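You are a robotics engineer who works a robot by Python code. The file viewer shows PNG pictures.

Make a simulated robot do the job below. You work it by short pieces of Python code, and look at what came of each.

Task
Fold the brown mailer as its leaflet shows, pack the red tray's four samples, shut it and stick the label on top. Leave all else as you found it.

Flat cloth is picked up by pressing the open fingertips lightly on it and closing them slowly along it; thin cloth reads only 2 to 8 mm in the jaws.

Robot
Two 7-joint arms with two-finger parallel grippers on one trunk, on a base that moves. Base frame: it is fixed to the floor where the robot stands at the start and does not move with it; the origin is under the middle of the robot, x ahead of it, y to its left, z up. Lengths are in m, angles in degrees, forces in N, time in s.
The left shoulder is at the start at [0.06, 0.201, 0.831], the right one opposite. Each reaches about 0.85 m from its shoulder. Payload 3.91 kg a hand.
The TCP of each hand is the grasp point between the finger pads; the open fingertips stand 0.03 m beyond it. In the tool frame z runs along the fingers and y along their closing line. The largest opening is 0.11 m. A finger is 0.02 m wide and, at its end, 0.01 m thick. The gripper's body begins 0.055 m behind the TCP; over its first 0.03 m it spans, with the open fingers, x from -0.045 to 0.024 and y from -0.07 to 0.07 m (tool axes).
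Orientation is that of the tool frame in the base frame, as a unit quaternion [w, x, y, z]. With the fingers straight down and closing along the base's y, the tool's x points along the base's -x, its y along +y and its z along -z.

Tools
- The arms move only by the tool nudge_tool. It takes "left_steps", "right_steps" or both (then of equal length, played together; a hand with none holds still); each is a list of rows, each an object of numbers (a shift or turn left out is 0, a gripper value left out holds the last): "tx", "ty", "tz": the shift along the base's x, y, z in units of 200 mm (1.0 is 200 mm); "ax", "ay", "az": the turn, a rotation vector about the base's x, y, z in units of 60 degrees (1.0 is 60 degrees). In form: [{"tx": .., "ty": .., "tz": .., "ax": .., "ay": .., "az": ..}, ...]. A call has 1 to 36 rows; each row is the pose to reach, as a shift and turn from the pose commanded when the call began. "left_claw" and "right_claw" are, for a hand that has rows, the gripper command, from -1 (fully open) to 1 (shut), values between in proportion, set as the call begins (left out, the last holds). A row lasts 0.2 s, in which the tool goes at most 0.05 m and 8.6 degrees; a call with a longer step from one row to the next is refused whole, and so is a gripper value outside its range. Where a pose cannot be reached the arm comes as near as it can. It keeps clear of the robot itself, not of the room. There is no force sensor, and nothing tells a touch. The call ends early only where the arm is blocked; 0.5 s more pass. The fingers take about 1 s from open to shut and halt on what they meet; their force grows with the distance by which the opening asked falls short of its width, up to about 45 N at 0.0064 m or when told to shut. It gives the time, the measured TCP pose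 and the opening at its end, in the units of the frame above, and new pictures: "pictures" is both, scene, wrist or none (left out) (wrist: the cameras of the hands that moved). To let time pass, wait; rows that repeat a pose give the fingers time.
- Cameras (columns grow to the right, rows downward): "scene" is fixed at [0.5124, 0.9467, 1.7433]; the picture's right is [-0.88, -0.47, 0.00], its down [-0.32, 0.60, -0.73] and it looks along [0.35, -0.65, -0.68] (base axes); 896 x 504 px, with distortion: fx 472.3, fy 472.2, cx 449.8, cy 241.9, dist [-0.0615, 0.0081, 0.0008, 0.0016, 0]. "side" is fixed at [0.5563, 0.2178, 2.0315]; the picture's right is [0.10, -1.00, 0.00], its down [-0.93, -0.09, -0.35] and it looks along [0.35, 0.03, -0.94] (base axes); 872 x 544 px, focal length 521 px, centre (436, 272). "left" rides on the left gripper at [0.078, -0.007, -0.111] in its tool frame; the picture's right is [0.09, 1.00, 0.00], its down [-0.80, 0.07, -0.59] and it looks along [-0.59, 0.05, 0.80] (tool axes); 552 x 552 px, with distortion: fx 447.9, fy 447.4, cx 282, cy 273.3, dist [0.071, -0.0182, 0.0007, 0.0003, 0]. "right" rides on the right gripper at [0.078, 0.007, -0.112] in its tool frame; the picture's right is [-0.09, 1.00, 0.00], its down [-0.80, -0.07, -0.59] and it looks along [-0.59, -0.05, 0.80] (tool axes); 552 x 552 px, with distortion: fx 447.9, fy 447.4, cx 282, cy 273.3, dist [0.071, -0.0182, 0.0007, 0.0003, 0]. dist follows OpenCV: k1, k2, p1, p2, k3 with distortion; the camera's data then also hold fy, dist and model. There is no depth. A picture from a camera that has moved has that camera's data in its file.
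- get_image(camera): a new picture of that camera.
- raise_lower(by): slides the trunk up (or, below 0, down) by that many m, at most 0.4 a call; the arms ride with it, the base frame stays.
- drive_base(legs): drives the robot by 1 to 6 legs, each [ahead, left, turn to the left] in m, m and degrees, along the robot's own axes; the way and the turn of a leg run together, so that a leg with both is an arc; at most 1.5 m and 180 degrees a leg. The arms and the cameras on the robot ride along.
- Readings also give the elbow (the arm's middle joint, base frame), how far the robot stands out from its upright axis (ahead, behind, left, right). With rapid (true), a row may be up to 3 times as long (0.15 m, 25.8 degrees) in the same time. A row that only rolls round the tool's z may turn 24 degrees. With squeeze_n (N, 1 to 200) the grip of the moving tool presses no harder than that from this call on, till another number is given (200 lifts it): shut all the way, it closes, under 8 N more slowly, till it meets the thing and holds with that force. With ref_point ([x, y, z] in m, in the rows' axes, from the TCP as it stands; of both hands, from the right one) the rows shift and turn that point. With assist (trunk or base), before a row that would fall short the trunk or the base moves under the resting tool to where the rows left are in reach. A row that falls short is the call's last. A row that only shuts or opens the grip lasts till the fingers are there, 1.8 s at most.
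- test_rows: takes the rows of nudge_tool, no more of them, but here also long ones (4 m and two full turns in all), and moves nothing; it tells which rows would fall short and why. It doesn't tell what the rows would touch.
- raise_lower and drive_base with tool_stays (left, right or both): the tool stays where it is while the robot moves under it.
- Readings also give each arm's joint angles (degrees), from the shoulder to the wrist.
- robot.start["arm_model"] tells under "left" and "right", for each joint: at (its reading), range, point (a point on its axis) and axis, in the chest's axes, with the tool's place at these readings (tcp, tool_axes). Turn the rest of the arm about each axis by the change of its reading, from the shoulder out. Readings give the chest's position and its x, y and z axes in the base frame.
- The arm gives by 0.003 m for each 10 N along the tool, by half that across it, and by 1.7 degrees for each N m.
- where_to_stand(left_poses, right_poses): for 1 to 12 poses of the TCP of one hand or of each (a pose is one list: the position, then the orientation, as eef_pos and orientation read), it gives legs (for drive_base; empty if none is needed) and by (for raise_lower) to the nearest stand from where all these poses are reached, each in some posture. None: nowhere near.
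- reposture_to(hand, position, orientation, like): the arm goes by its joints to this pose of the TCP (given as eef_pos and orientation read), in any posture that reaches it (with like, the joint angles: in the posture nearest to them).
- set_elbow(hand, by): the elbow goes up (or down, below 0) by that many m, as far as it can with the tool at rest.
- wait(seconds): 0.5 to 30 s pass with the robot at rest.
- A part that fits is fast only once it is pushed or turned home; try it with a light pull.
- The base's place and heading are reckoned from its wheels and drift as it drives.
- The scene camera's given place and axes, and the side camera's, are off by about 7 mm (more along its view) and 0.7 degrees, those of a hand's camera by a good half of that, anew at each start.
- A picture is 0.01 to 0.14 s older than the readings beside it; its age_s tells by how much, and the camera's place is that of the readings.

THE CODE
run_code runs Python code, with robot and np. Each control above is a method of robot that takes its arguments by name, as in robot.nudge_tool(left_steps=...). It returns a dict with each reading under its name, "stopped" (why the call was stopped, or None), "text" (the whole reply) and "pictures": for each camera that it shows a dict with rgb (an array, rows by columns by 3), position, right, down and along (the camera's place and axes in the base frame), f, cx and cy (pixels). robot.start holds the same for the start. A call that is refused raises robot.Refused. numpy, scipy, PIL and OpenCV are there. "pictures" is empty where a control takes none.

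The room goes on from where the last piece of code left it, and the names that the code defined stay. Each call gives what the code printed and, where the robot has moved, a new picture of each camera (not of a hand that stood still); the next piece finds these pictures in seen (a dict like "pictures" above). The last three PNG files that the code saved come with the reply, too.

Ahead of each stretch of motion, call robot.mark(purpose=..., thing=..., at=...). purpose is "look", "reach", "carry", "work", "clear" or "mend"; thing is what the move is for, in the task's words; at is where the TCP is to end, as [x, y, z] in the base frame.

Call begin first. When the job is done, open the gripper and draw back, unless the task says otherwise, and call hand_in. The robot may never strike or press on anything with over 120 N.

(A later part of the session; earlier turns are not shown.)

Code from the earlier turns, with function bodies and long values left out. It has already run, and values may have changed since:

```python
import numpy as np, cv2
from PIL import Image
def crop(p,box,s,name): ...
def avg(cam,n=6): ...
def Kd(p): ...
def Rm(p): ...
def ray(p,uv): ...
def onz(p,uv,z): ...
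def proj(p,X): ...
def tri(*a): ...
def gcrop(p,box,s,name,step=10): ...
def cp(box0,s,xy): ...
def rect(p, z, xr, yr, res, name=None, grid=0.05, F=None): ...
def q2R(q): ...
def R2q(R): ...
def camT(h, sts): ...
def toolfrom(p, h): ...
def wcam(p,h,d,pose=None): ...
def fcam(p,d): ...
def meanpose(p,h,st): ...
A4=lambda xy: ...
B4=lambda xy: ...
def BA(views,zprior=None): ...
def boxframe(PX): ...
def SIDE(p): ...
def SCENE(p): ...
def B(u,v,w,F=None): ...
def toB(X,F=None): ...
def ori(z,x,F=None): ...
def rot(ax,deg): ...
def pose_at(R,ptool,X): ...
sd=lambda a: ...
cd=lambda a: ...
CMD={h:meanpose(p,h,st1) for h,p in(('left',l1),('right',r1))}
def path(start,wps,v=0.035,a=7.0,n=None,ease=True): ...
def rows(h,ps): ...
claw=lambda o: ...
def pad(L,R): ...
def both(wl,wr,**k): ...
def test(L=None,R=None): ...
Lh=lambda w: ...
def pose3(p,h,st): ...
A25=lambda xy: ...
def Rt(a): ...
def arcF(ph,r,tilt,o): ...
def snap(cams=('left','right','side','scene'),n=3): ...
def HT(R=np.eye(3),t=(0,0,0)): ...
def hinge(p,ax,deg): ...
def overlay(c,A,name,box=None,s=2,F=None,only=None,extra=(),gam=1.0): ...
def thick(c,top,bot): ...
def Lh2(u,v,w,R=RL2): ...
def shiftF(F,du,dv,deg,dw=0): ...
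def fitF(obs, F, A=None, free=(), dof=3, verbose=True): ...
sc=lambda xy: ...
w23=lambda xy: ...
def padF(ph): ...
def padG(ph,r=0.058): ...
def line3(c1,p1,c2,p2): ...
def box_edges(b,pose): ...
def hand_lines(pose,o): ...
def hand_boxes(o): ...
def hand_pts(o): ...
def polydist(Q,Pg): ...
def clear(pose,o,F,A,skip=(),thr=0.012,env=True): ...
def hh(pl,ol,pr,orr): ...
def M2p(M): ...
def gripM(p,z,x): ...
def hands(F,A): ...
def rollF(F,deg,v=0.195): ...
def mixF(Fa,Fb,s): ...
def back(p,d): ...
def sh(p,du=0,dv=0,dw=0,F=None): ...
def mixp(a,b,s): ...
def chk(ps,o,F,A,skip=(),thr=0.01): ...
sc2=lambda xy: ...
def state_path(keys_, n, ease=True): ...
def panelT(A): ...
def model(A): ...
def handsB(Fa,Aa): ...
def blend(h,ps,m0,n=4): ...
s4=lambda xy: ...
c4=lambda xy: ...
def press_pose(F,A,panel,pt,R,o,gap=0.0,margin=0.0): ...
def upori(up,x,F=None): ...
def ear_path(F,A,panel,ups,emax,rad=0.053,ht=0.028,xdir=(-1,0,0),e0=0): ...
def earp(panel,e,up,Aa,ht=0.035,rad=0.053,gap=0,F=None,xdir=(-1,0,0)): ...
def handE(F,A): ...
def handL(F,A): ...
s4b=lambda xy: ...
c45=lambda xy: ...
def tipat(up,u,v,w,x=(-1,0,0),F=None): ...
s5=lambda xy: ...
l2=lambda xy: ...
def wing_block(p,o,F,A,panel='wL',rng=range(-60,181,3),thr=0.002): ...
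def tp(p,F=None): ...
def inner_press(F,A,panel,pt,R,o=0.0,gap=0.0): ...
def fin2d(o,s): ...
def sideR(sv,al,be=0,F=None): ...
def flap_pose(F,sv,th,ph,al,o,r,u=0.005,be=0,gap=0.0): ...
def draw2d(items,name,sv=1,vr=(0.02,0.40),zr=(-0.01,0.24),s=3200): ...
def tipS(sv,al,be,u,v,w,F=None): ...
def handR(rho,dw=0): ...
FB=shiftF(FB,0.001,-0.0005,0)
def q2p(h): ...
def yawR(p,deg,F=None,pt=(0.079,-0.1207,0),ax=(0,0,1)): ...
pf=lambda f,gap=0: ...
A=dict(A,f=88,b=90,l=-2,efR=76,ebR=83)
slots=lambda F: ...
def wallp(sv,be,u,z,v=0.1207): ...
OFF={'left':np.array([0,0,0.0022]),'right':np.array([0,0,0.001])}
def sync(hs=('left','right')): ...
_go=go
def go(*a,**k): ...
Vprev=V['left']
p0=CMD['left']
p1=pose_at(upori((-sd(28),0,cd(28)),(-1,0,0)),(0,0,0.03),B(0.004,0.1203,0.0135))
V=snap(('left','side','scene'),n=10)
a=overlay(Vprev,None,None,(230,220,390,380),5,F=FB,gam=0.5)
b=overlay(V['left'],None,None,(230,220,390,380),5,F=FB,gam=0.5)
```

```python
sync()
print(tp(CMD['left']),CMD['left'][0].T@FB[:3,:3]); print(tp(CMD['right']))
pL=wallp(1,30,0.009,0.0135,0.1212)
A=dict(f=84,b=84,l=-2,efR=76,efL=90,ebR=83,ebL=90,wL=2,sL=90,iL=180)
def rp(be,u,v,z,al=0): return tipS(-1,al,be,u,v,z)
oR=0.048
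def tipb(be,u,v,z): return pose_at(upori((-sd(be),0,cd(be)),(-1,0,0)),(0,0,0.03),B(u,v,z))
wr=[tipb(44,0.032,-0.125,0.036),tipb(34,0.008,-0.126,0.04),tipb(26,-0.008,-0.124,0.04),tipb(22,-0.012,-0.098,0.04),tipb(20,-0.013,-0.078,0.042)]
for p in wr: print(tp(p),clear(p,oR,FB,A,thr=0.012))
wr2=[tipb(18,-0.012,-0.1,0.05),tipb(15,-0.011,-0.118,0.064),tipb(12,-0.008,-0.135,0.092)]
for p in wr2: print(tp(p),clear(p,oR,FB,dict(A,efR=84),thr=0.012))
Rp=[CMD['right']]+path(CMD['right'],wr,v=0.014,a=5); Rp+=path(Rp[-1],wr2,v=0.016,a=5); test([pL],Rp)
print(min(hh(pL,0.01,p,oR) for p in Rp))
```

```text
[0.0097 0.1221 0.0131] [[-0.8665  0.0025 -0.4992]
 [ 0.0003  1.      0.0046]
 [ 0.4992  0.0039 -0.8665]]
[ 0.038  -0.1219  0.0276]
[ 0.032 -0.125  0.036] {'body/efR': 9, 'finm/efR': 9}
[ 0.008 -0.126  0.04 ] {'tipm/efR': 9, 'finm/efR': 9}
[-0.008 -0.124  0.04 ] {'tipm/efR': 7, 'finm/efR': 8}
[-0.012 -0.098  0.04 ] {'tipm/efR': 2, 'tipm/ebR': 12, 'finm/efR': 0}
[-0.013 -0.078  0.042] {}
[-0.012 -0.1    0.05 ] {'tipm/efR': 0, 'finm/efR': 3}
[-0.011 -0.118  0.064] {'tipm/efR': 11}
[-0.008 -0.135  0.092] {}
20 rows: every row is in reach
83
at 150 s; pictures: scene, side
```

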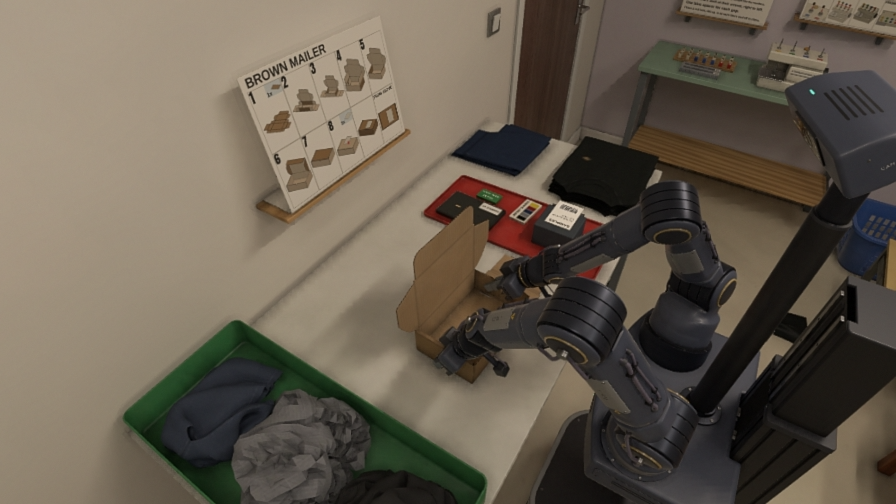

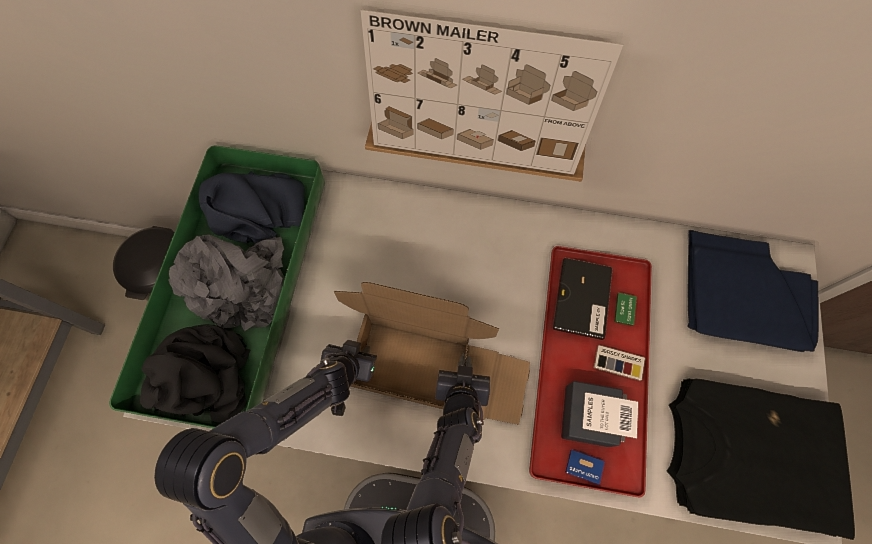

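```python
robot.mark(purpose='reach',thing='left wall of the mailer, held to steady the box',at=pL[1].tolist())
r=go([pL],lo=0,sq=35)
oR=0.06
wr=[tipb(44,0.032,-0.125,0.036),tipb(34,0.008,-0.127,0.04),tipb(26,-0.009,-0.124,0.04),tipb(22,-0.014,-0.095,0.04),tipb(20,-0.015,-0.07,0.042)]
wr2=[tipb(18,-0.014,-0.095,0.05),tipb(15,-0.012,-0.116,0.066),tipb(12,-0.008,-0.137,0.098)]
Rp=[CMD['right']]+path(CMD['right'],wr,v=0.015,a=5); Rp+=path(Rp[-1],wr2,v=0.016,a=5)
robot.mark(purpose='work',thing='front right ear of the mailer, pushed in',at=Rp[-1][1].tolist())
r=go(R=Rp,ro=oR)
V=snap(n=6)
A=dict(A,efR=83)
overlay(V['side'],A,'a.png',(270,260,560,440),5,F=FB,gam=0.8)
overlay(V['scene'],A,'b.png',(370,190,570,450),4.5,F=FB,gam=0.8)
a=overlay(V['left'],A,None,None,1.6,F=FB,gam=0.7); b=overlay(V['right'],A,None,None,1.6,F=FB,gam=0.7); Image.fromarray(np.hstack([a,b])).save('c.png')
```

```text
left B [-0.0069  0.1221  0.0423] err mm [-0.9  0.9  2.8] deg [ 0.   0.1 -0.1] open 0.0091 q [-4.7, 27.9, -2.6, 118.7, -79.3, 16.0, 68.3]
right B [ 0.0163 -0.1236  0.0495] err mm [-0.3  0.4  1. ] deg [-0.1 -0.2 -0. ] open 0.0018 q [-66.3, 56.0, -51.7, 120.1, -2.2, -13.2, 33.7]
t 152.4 chest [0.2843, 0.2623, 0.9798]
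left B [-0.0066  0.1222  0.0424] err mm [-0.6  1.   2.9] deg [ 0.1  0.2 -0. ] open 0.0091 q [-4.7, 27.9, -2.6, 118.6, -79.3, 16.0, 68.3]
right B [-0.0131 -0.1365  0.1263] err mm [ 1.2  0.5 -1. ] deg [-0.4  0.2  0.7] open 0.0596 q [-56.9, 36.9, -42.1, 99.8, -0.2, 47.2, 22.7]
t 157.6 chest [0.2846, 0.262, 0.9799]
at 158 s; pictures: scene, right, left, side, a.png, b.png, c.png
```

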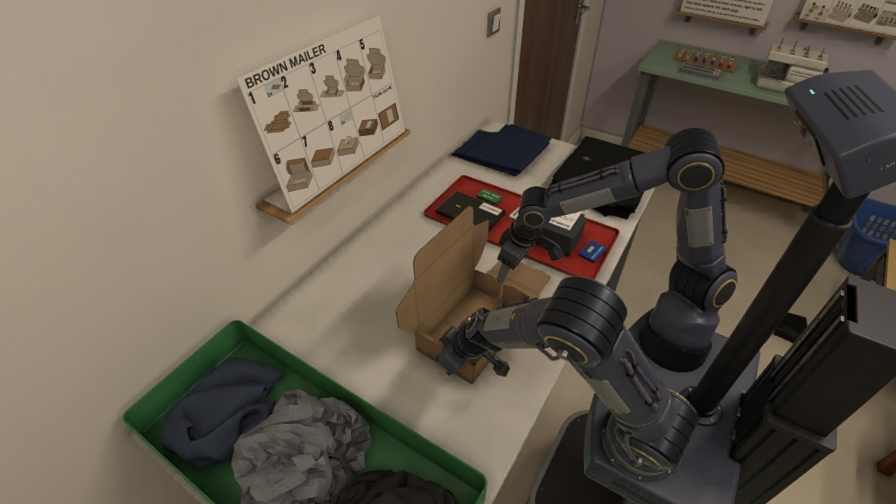

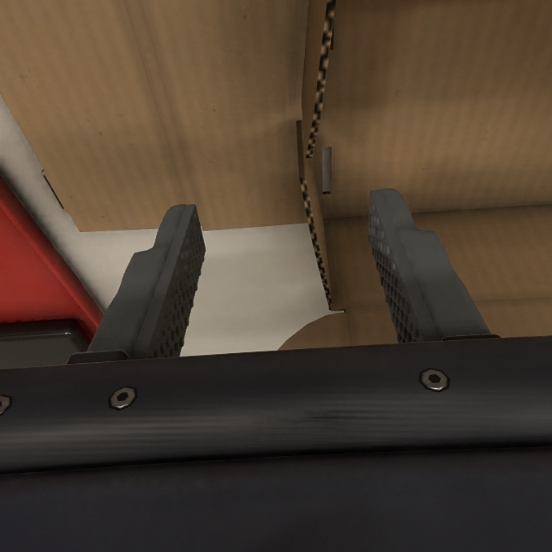

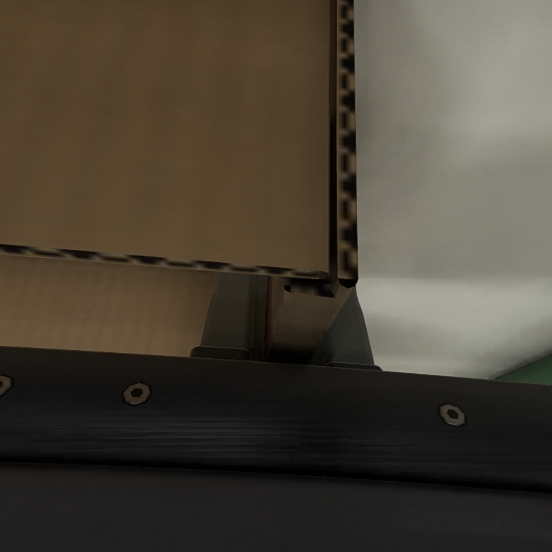

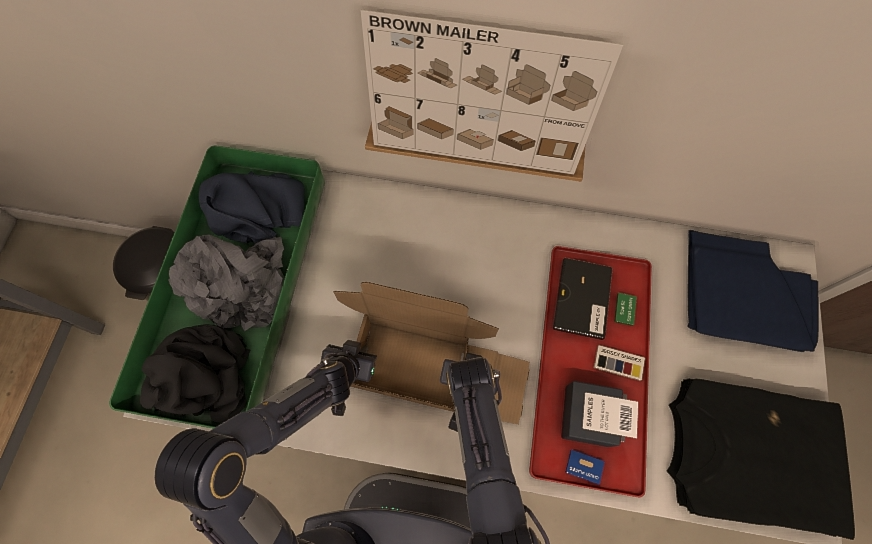

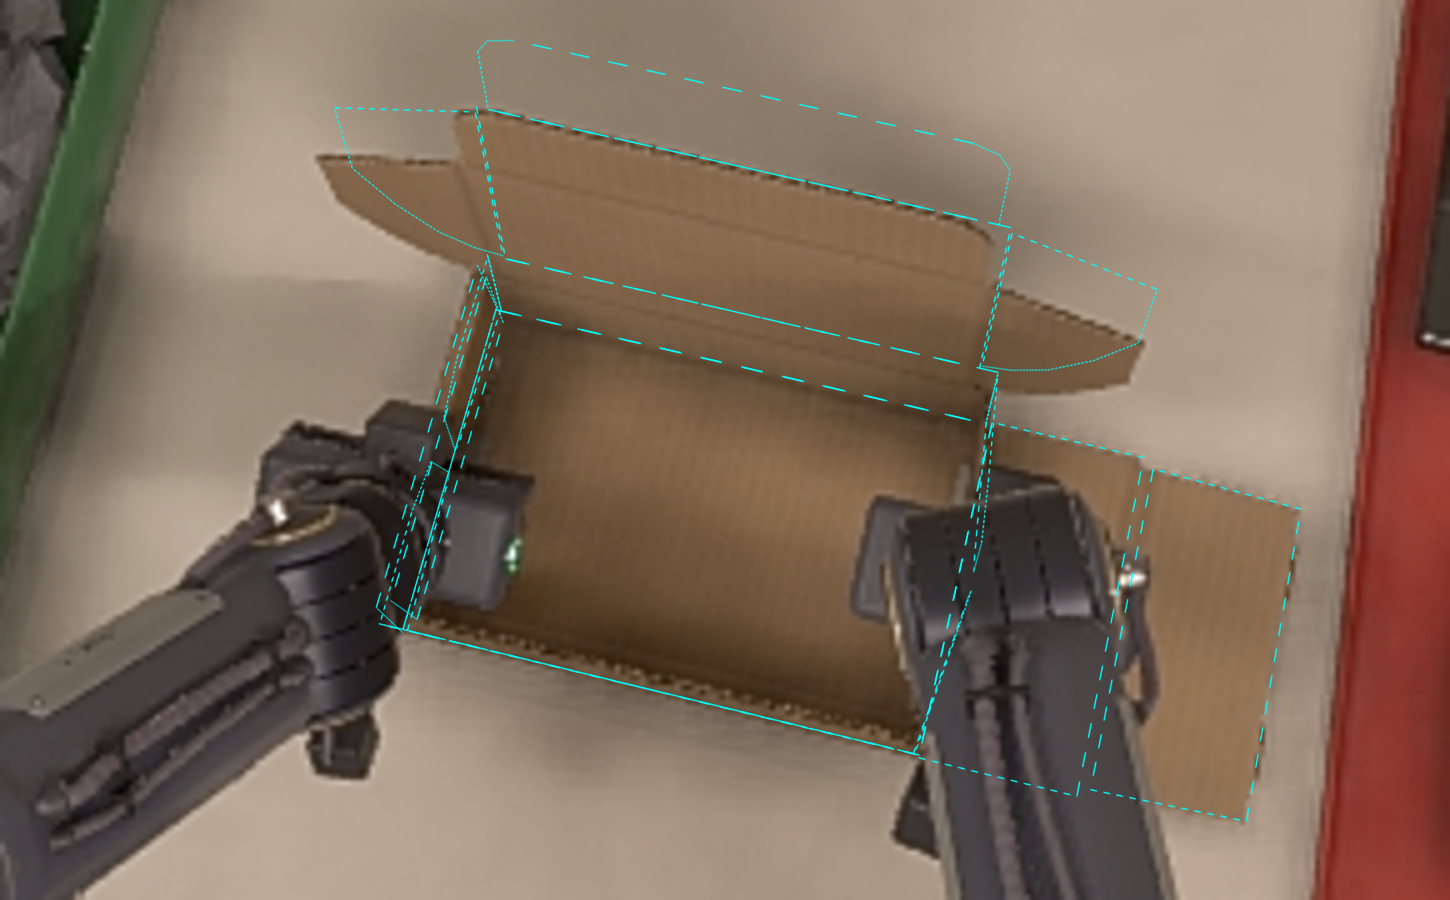

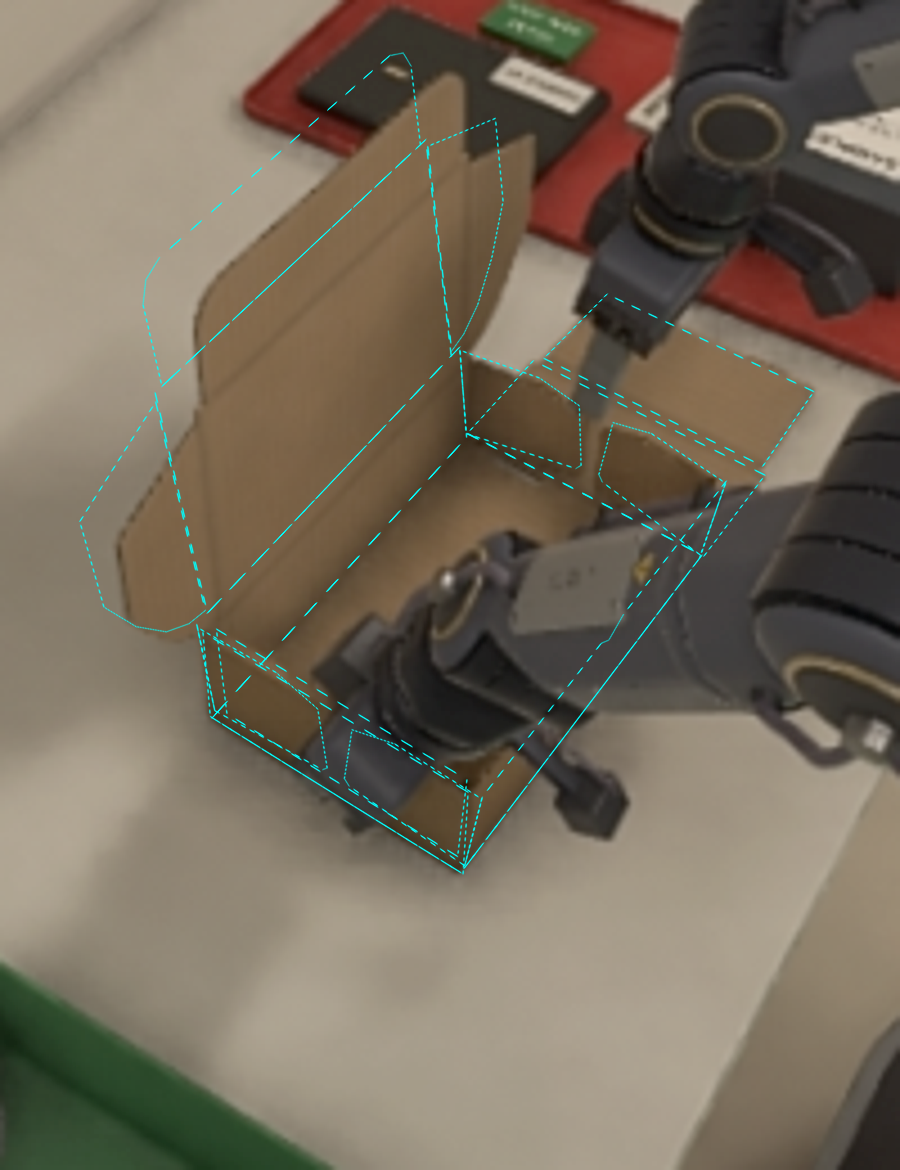

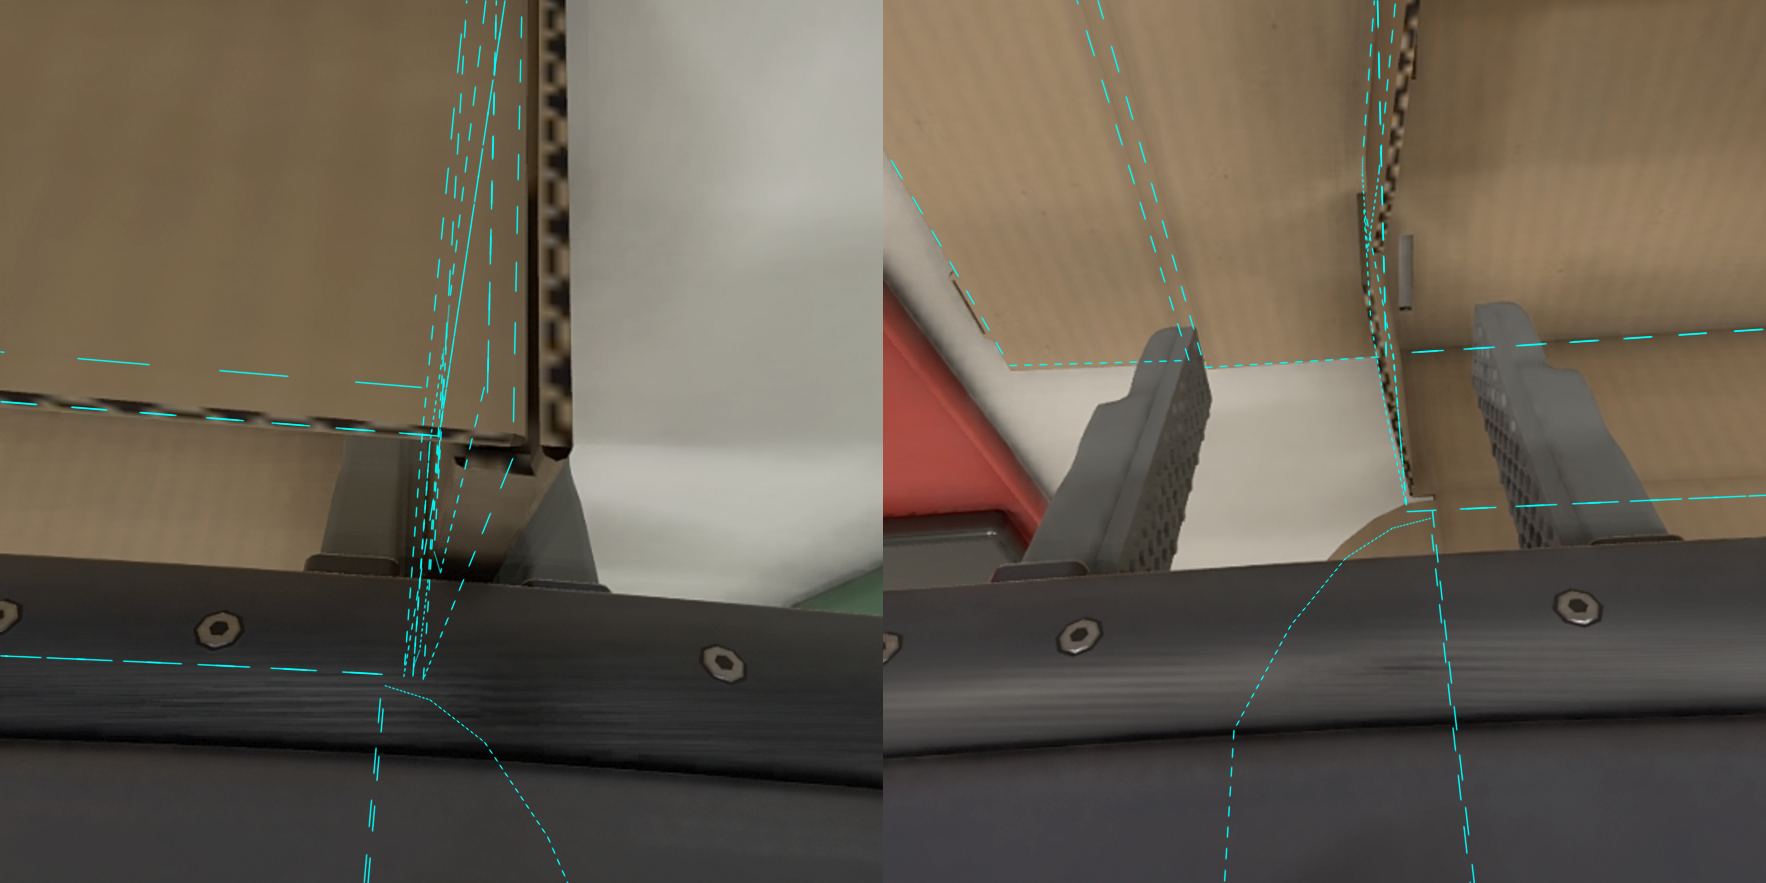

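```python
A=dict(A,f=89.5,b=90,efR=85,ebR=82)
a=overlay(V['right'],None,None,(260,0,380,330),4,F=FB,gam=0.7)
b=overlay(V['right'],A,None,(260,0,380,330),4,F=FB,gam=0.7,only=('efR','ebR','base'),extra=slots(FB))
c=overlay(V['right'],dict(A,efR=88,ebR=86),None,(260,0,380,330),4,F=FB,gam=0.7,only=('efR','ebR','base'))
Image.fromarray(np.hstack([a,b,c])).save('c.png')
```

```text
at 158 s; pictures: c.png
```

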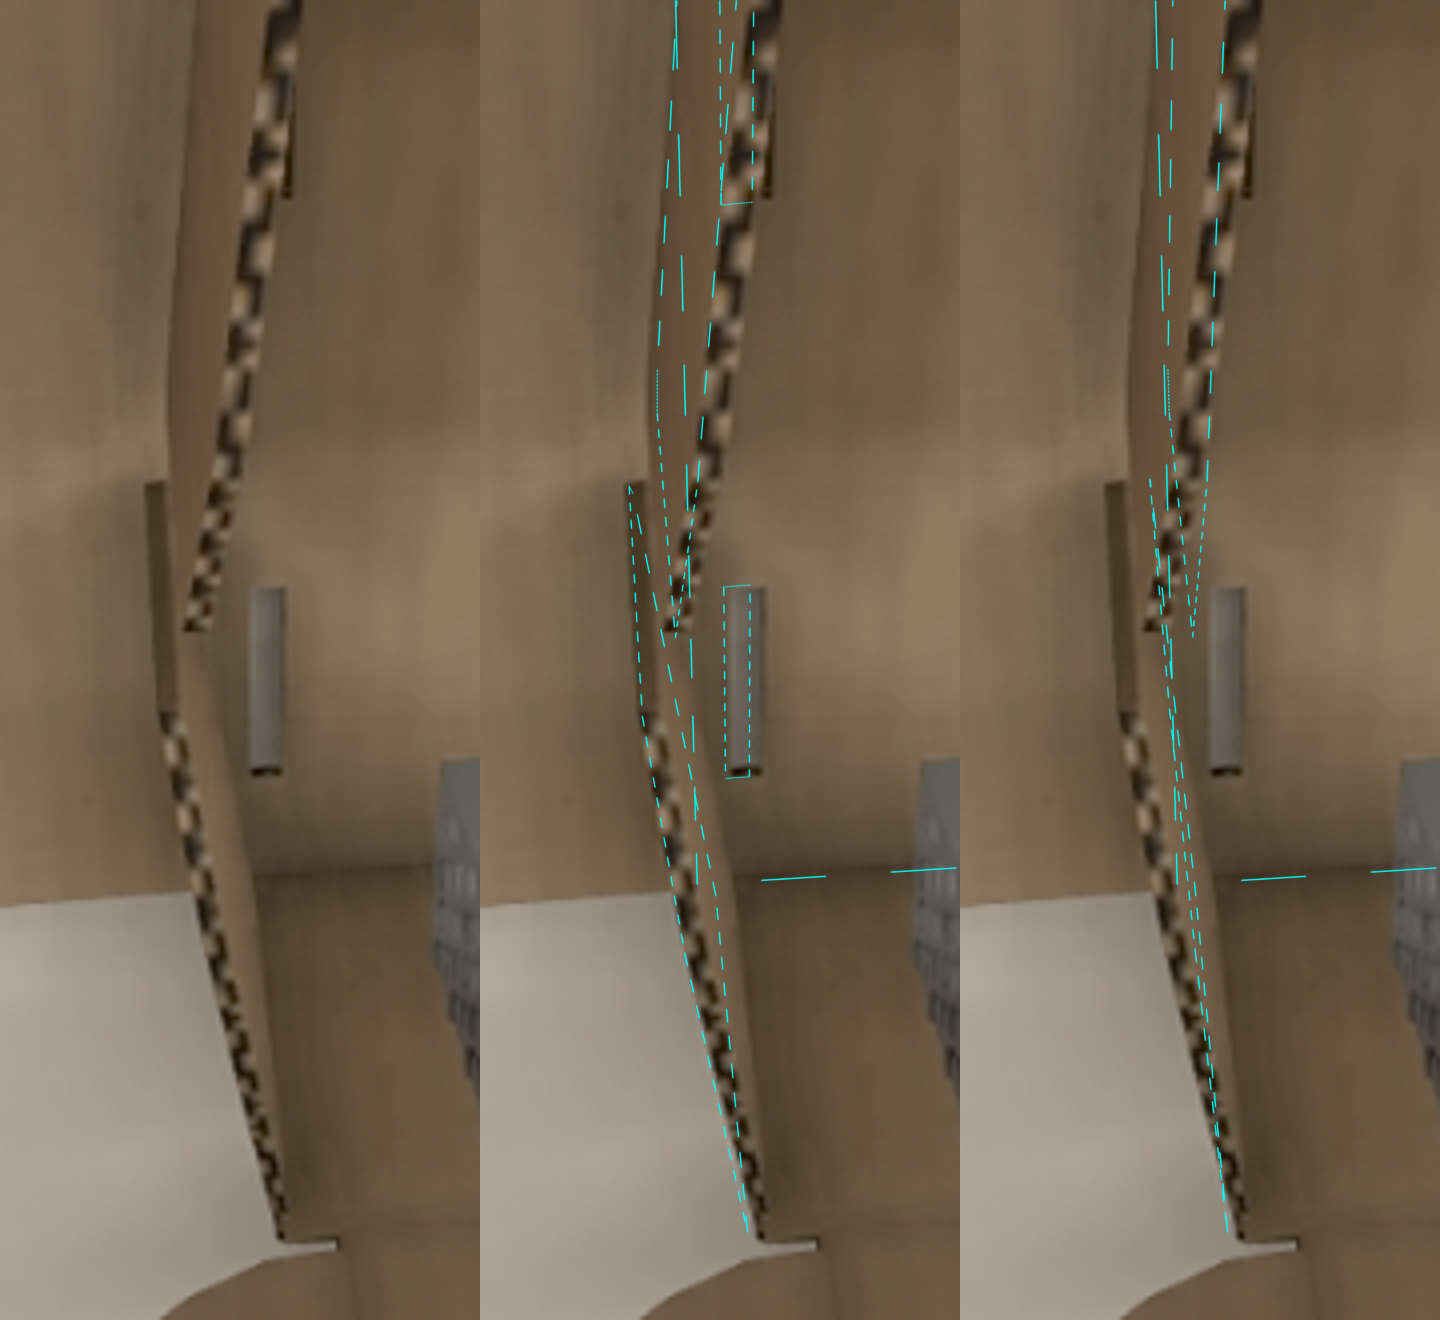

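```python
FB=shiftF(FB,0,0.0012,0)
A=dict(A,efR=83.5,ebR=81.5)
def tipu(u,v,z,al=0,yaw=90): 
    return pose_at(upori((0,-sd(al),cd(al)),(-cd(yaw),-sd(yaw),0)),(0,0,0.03),B(u,v,z))
def ear_angle(p,o,panel):
    for e in np.arange(180,70,-1.0):
        c=clear(p,o,FB,dict(A,**{panel:e}),thr=0.0004,env=False)
        if any(k.endswith('/'+panel) for k in c): return e+1
w1=[tipu(-0.003,-0.158,0.085,6,55),tipu(0,-0.162,0.05,4,85),tipu(0,-0.15,0.032,3),tipu(0,-0.11,0.03,2),tipu(0,-0.078,0.03,0)]
Rp=path(CMD['right'],w1,v=0.016,a=8.2); test(R=Rp)
for p in Rp: print(tp(p),clear(p,0.04,FB,A,thr=0.012),clear(p,0.06,FB,A,thr=0.003))
for v,o in((-0.078,0.04),(-0.078,0.11),(-0.06,0.11),(-0.056,0.11)):
    p=tipu(0,v,0.03); print(v,o,ear_angle(p,o,'efR'),ear_angle(p,o,'ebR'),clear(p,o,FB,dict(A,efR=180,ebR=180),thr=0.025),hh(CMD['left'],0.01,p,o))
```

```text
19 rows: every row is in reach
[-0.0075 -0.1396  0.0979] {} {}
[-0.0065 -0.1424  0.0975] {} {}
[-0.0054 -0.146   0.0965] {} {}
[-0.0045 -0.1492  0.095 ] {} {}
[-0.0038 -0.1521  0.0931] {} {}
[-0.0033 -0.1545  0.0907] {} {}
[-0.0031 -0.1565  0.088 ] {} {}
[-0.003 -0.158  0.085] {} {}
[-0.0022 -0.1594  0.0795] {} {}
[-0.0015 -0.1607  0.0705] {} {}
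[-0.0007 -0.1616  0.0596] {} {}
[ 0.0001 -0.1618  0.0483] {} {}
[ 0.     -0.1532  0.0337] {'tipm/ebR': 11} {}
[-0.     -0.141   0.0311] {'tipp/efR': 1, 'finp/efR': 2, 'tipm/ebR': 0, 'finm/ebR': 0} {'tipp/efR': 2, 'tipm/ebR': 0, 'finm/ebR': 2}
[-0.     -0.1251  0.0302] {'tipp/efR': 0, 'finp/efR': 0, 'tipm/ebR': 0, 'finm/ebR': 0} {'tipp/efR': 0, 'finp/efR': 0, 'tipm/ebR': 0, 'finm/ebR': 0}
[-0.     -0.1091  0.03  ] {'tipp/efR': 6, 'finp/efR': 5, 'tipm/ebR': 8, 'finm/ebR': 7} {}
[-0.     -0.0943  0.03  ] {} {}
[-0.     -0.0832  0.03  ] {} {}
[-0.    -0.078  0.03 ] {} {}
-0.078 0.04 143.0 144.0 {'body/l': 22} 92
-0.078 0.11 175.0 175.0 {'body/l': 22, 'tipp/f': 14, 'tipp/efR': 12, 'finp/f': 8, 'finp/efR': 6, 'tipm/b': 14, 'tipm/l': 21, 'tipm/ebR': 11, 'finm/b': 8, 'finm/l': 8, 'finm/ebR': 5} 92
-0.06 0.11 176.0 176.0 {'body/l': 22, 'tipp/f': 14, 'tipp/efR': 12, 'finp/f': 8, 'finp/efR': 6, 'tipm/b': 14, 'tipm/l': 21, 'tipm/ebR': 11, 'finm/b': 8, 'finm/l': 8, 'finm/ebR': 5} 74
-0.056 0.11 176.0 176.0 {'body/l': 22, 'tipp/f': 14, 'tipp/efR': 12, 'finp/f': 8, 'finp/efR': 6, 'tipm/b': 14, 'tipm/l': 21, 'tipm/ebR': 11, 'finm/b': 8, 'finm/l': 8, 'finm/ebR': 5} 70
at 158 s; pictures: scene, side
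```

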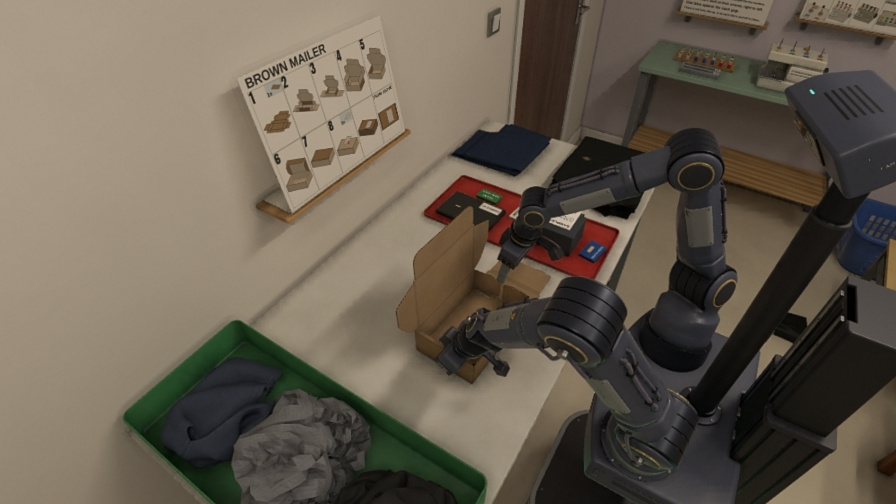

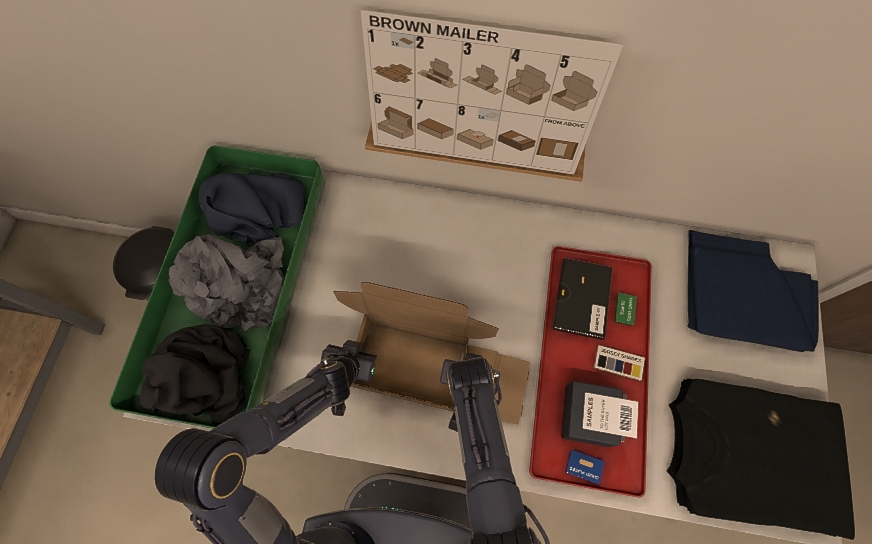

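```python
w1=[tipu(-0.004,-0.157,0.082,6,55),tipu(0,-0.162,0.05,4,84),tipu(0,-0.15,0.032,3),tipu(0,-0.11,0.03,2),tipu(0,-0.072,0.03,0)]
Rp=path(CMD['right'],w1,v=0.018,a=8.2)
robot.mark(purpose='work',thing='right ears of the mailer, creased fully',at=Rp[-1][1].tolist())
r=go(R=Rp,ro=0.045)
r=go(R=[CMD['right']],ro=0.11)
V=snap(('right','side'),n=4)
overlay(V['right'],dict(A,efR=174,ebR=174),'c.png',None,2,F=FB,gam=0.7)
overlay(V['side'],dict(A,efR=174,ebR=174),'a.png',(270,260,560,440),5,F=FB,gam=0.8)
```

```text
left B [-0.0065  0.1211  0.0424] err mm [-0.5  1.1  2.9] deg [0.1 0.  0.1] open 0.0091 q [-4.8, 27.9, -2.7, 118.7, -79.5, 16.0, 68.5]
right B [-0.0007 -0.0722  0.0581] err mm [-0.7 -0.2 -1.9] deg [-0.  -0.6  0.7] open 0.0443 q [-36.3, 48.8, -13.7, 85.8, -9.6, 55.2, -54.6]
t 161.8 chest [0.2848, 0.2622, 0.9801]
left B [-0.0066  0.1211  0.0424] err mm [-0.6  1.1  2.9] deg [0. 0. 0.] open 0.0091 q [-4.7, 27.9, -2.7, 118.7, -79.5, 16.0, 68.5]
right B [-0.0001 -0.0725  0.058 ] err mm [-0.1 -0.5 -2. ] deg [-0.1 -0.5  0.7] open 0.1098 q [-36.3, 48.9, -13.7, 85.6, -9.7, 55.4, -54.7]
t 162.7 chest [0.2848, 0.2621, 0.98]
at 163 s; pictures: scene, right, side, c.png, a.png
```

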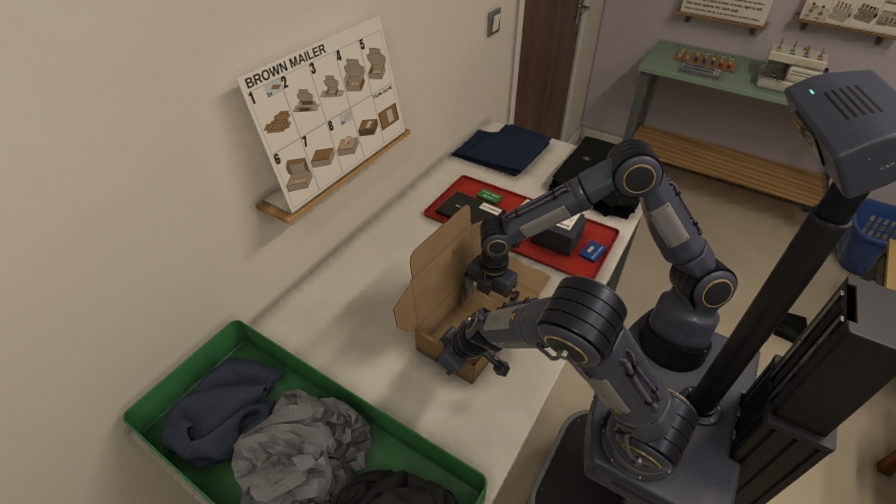

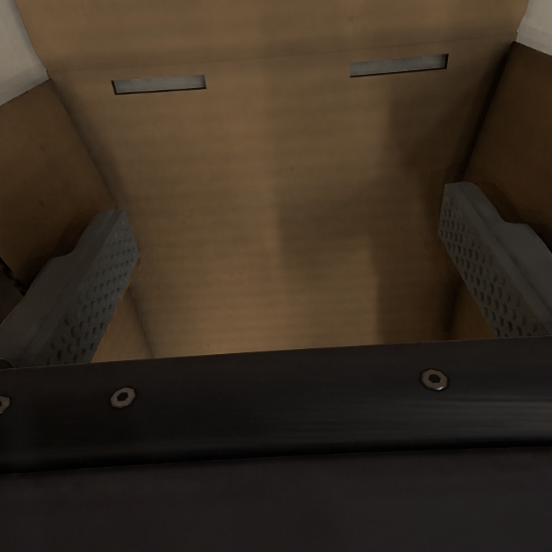

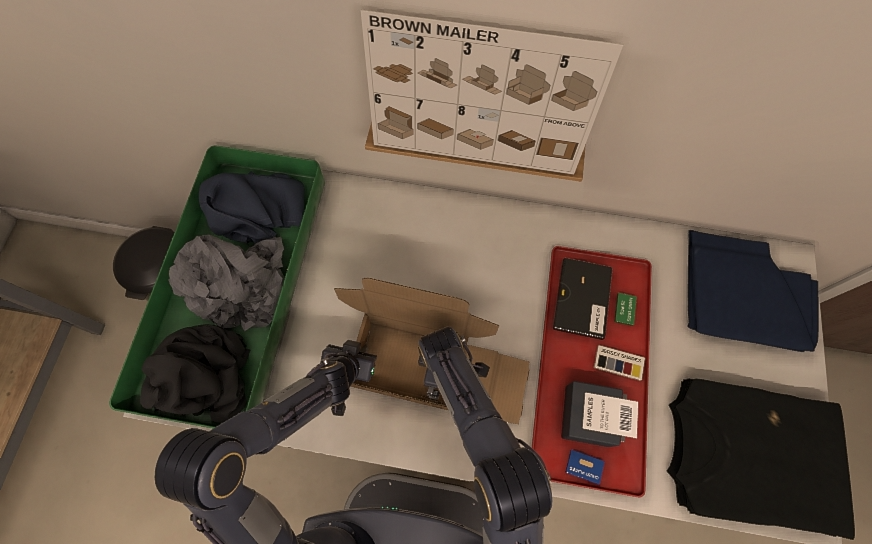

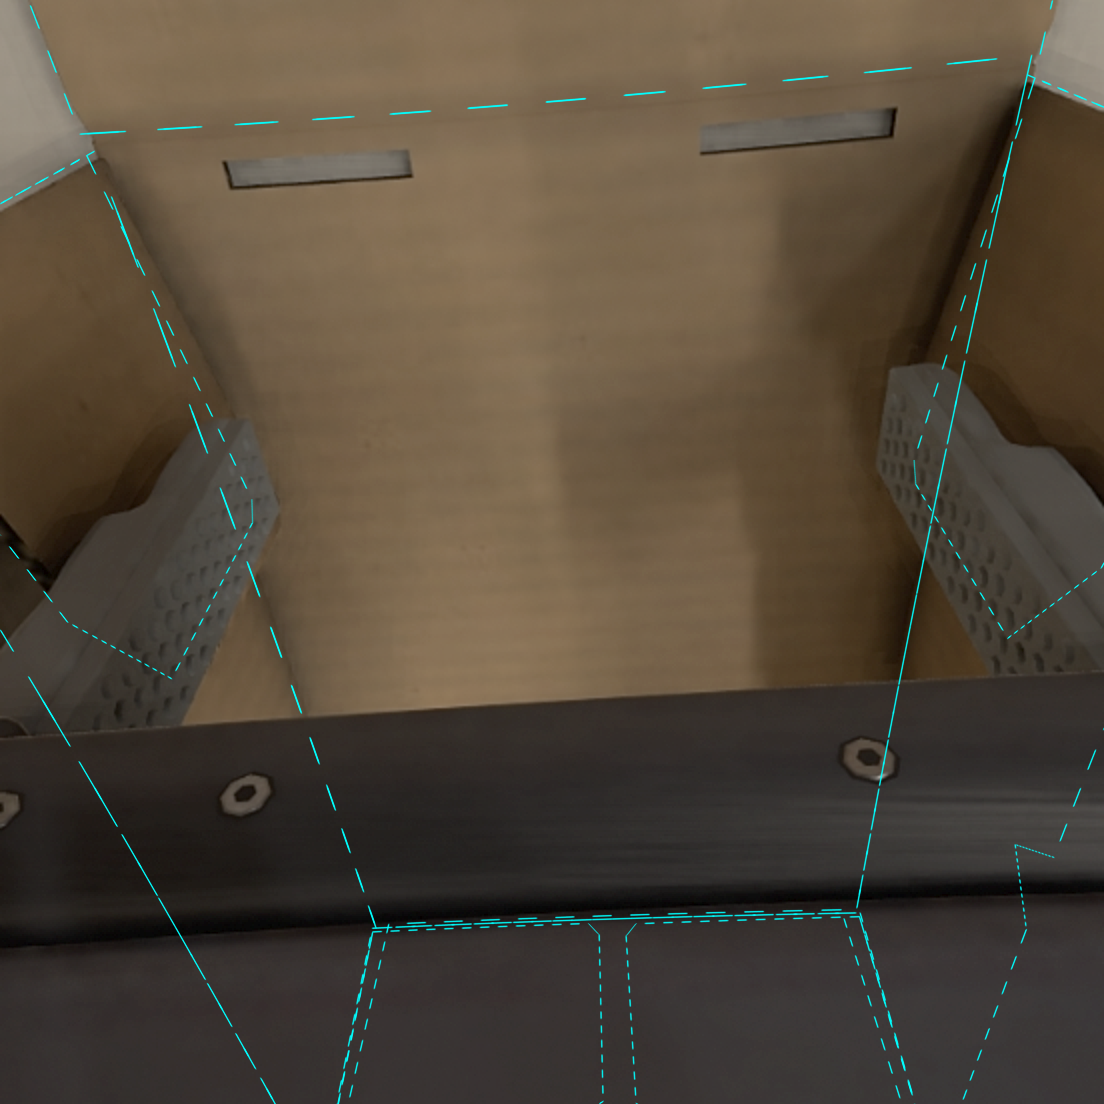

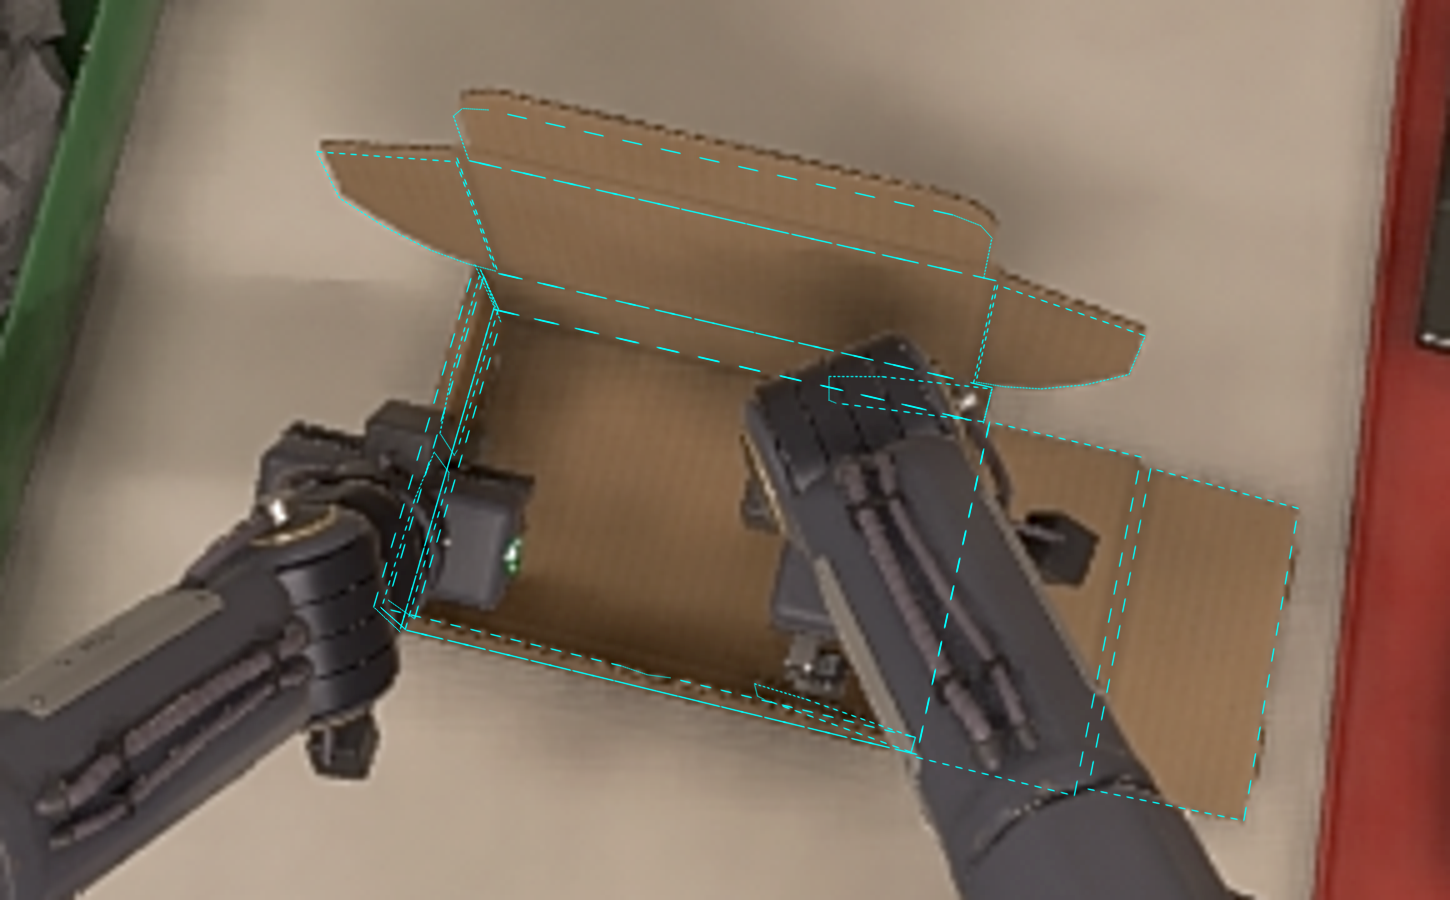

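```python
sync(('right',))
w1=[tipu(0,-0.11,0.03,1),tipu(0,-0.146,0.034,3),tipu(0,-0.17,0.06,7,78),tipu(0,-0.195,0.095,12,55)]
Rp=[CMD['right']]+path(CMD['right'],w1,v=0.018,a=8.2)
robot.mark(purpose='clear',thing='right ears of the mailer',at=Rp[-1][1].tolist())
r=go(R=Rp,ro=0.04)
V=snap(n=5)
A=dict(A,efR=89,ebR=89)
overlay(V['right'],A,'c.png',None,2.4,F=FB,gam=0.7)
overlay(V['side'],A,'a.png',(270,260,560,440),5,F=FB,gam=0.8)
```

```text
left B [-0.0066  0.1207  0.0425] err mm [-0.6  0.7  3. ] deg [-0.1  0.  -0.1] open 0.0091 q [-4.7, 27.9, -2.6, 118.7, -79.2, 16.1, 68.2]
right B [ 0.0004 -0.2016  0.1279] err mm [ 0.4 -0.4  3.6] deg [ 0.6 -0.  -0.1] open 0.0403 q [-25.3, 29.6, -20.0, 94.3, 2.6, 57.8, -44.6]
t 170.5 chest [0.2858, 0.2621, 0.9799]
at 171 s; pictures: scene, right, side, c.png, a.png
```

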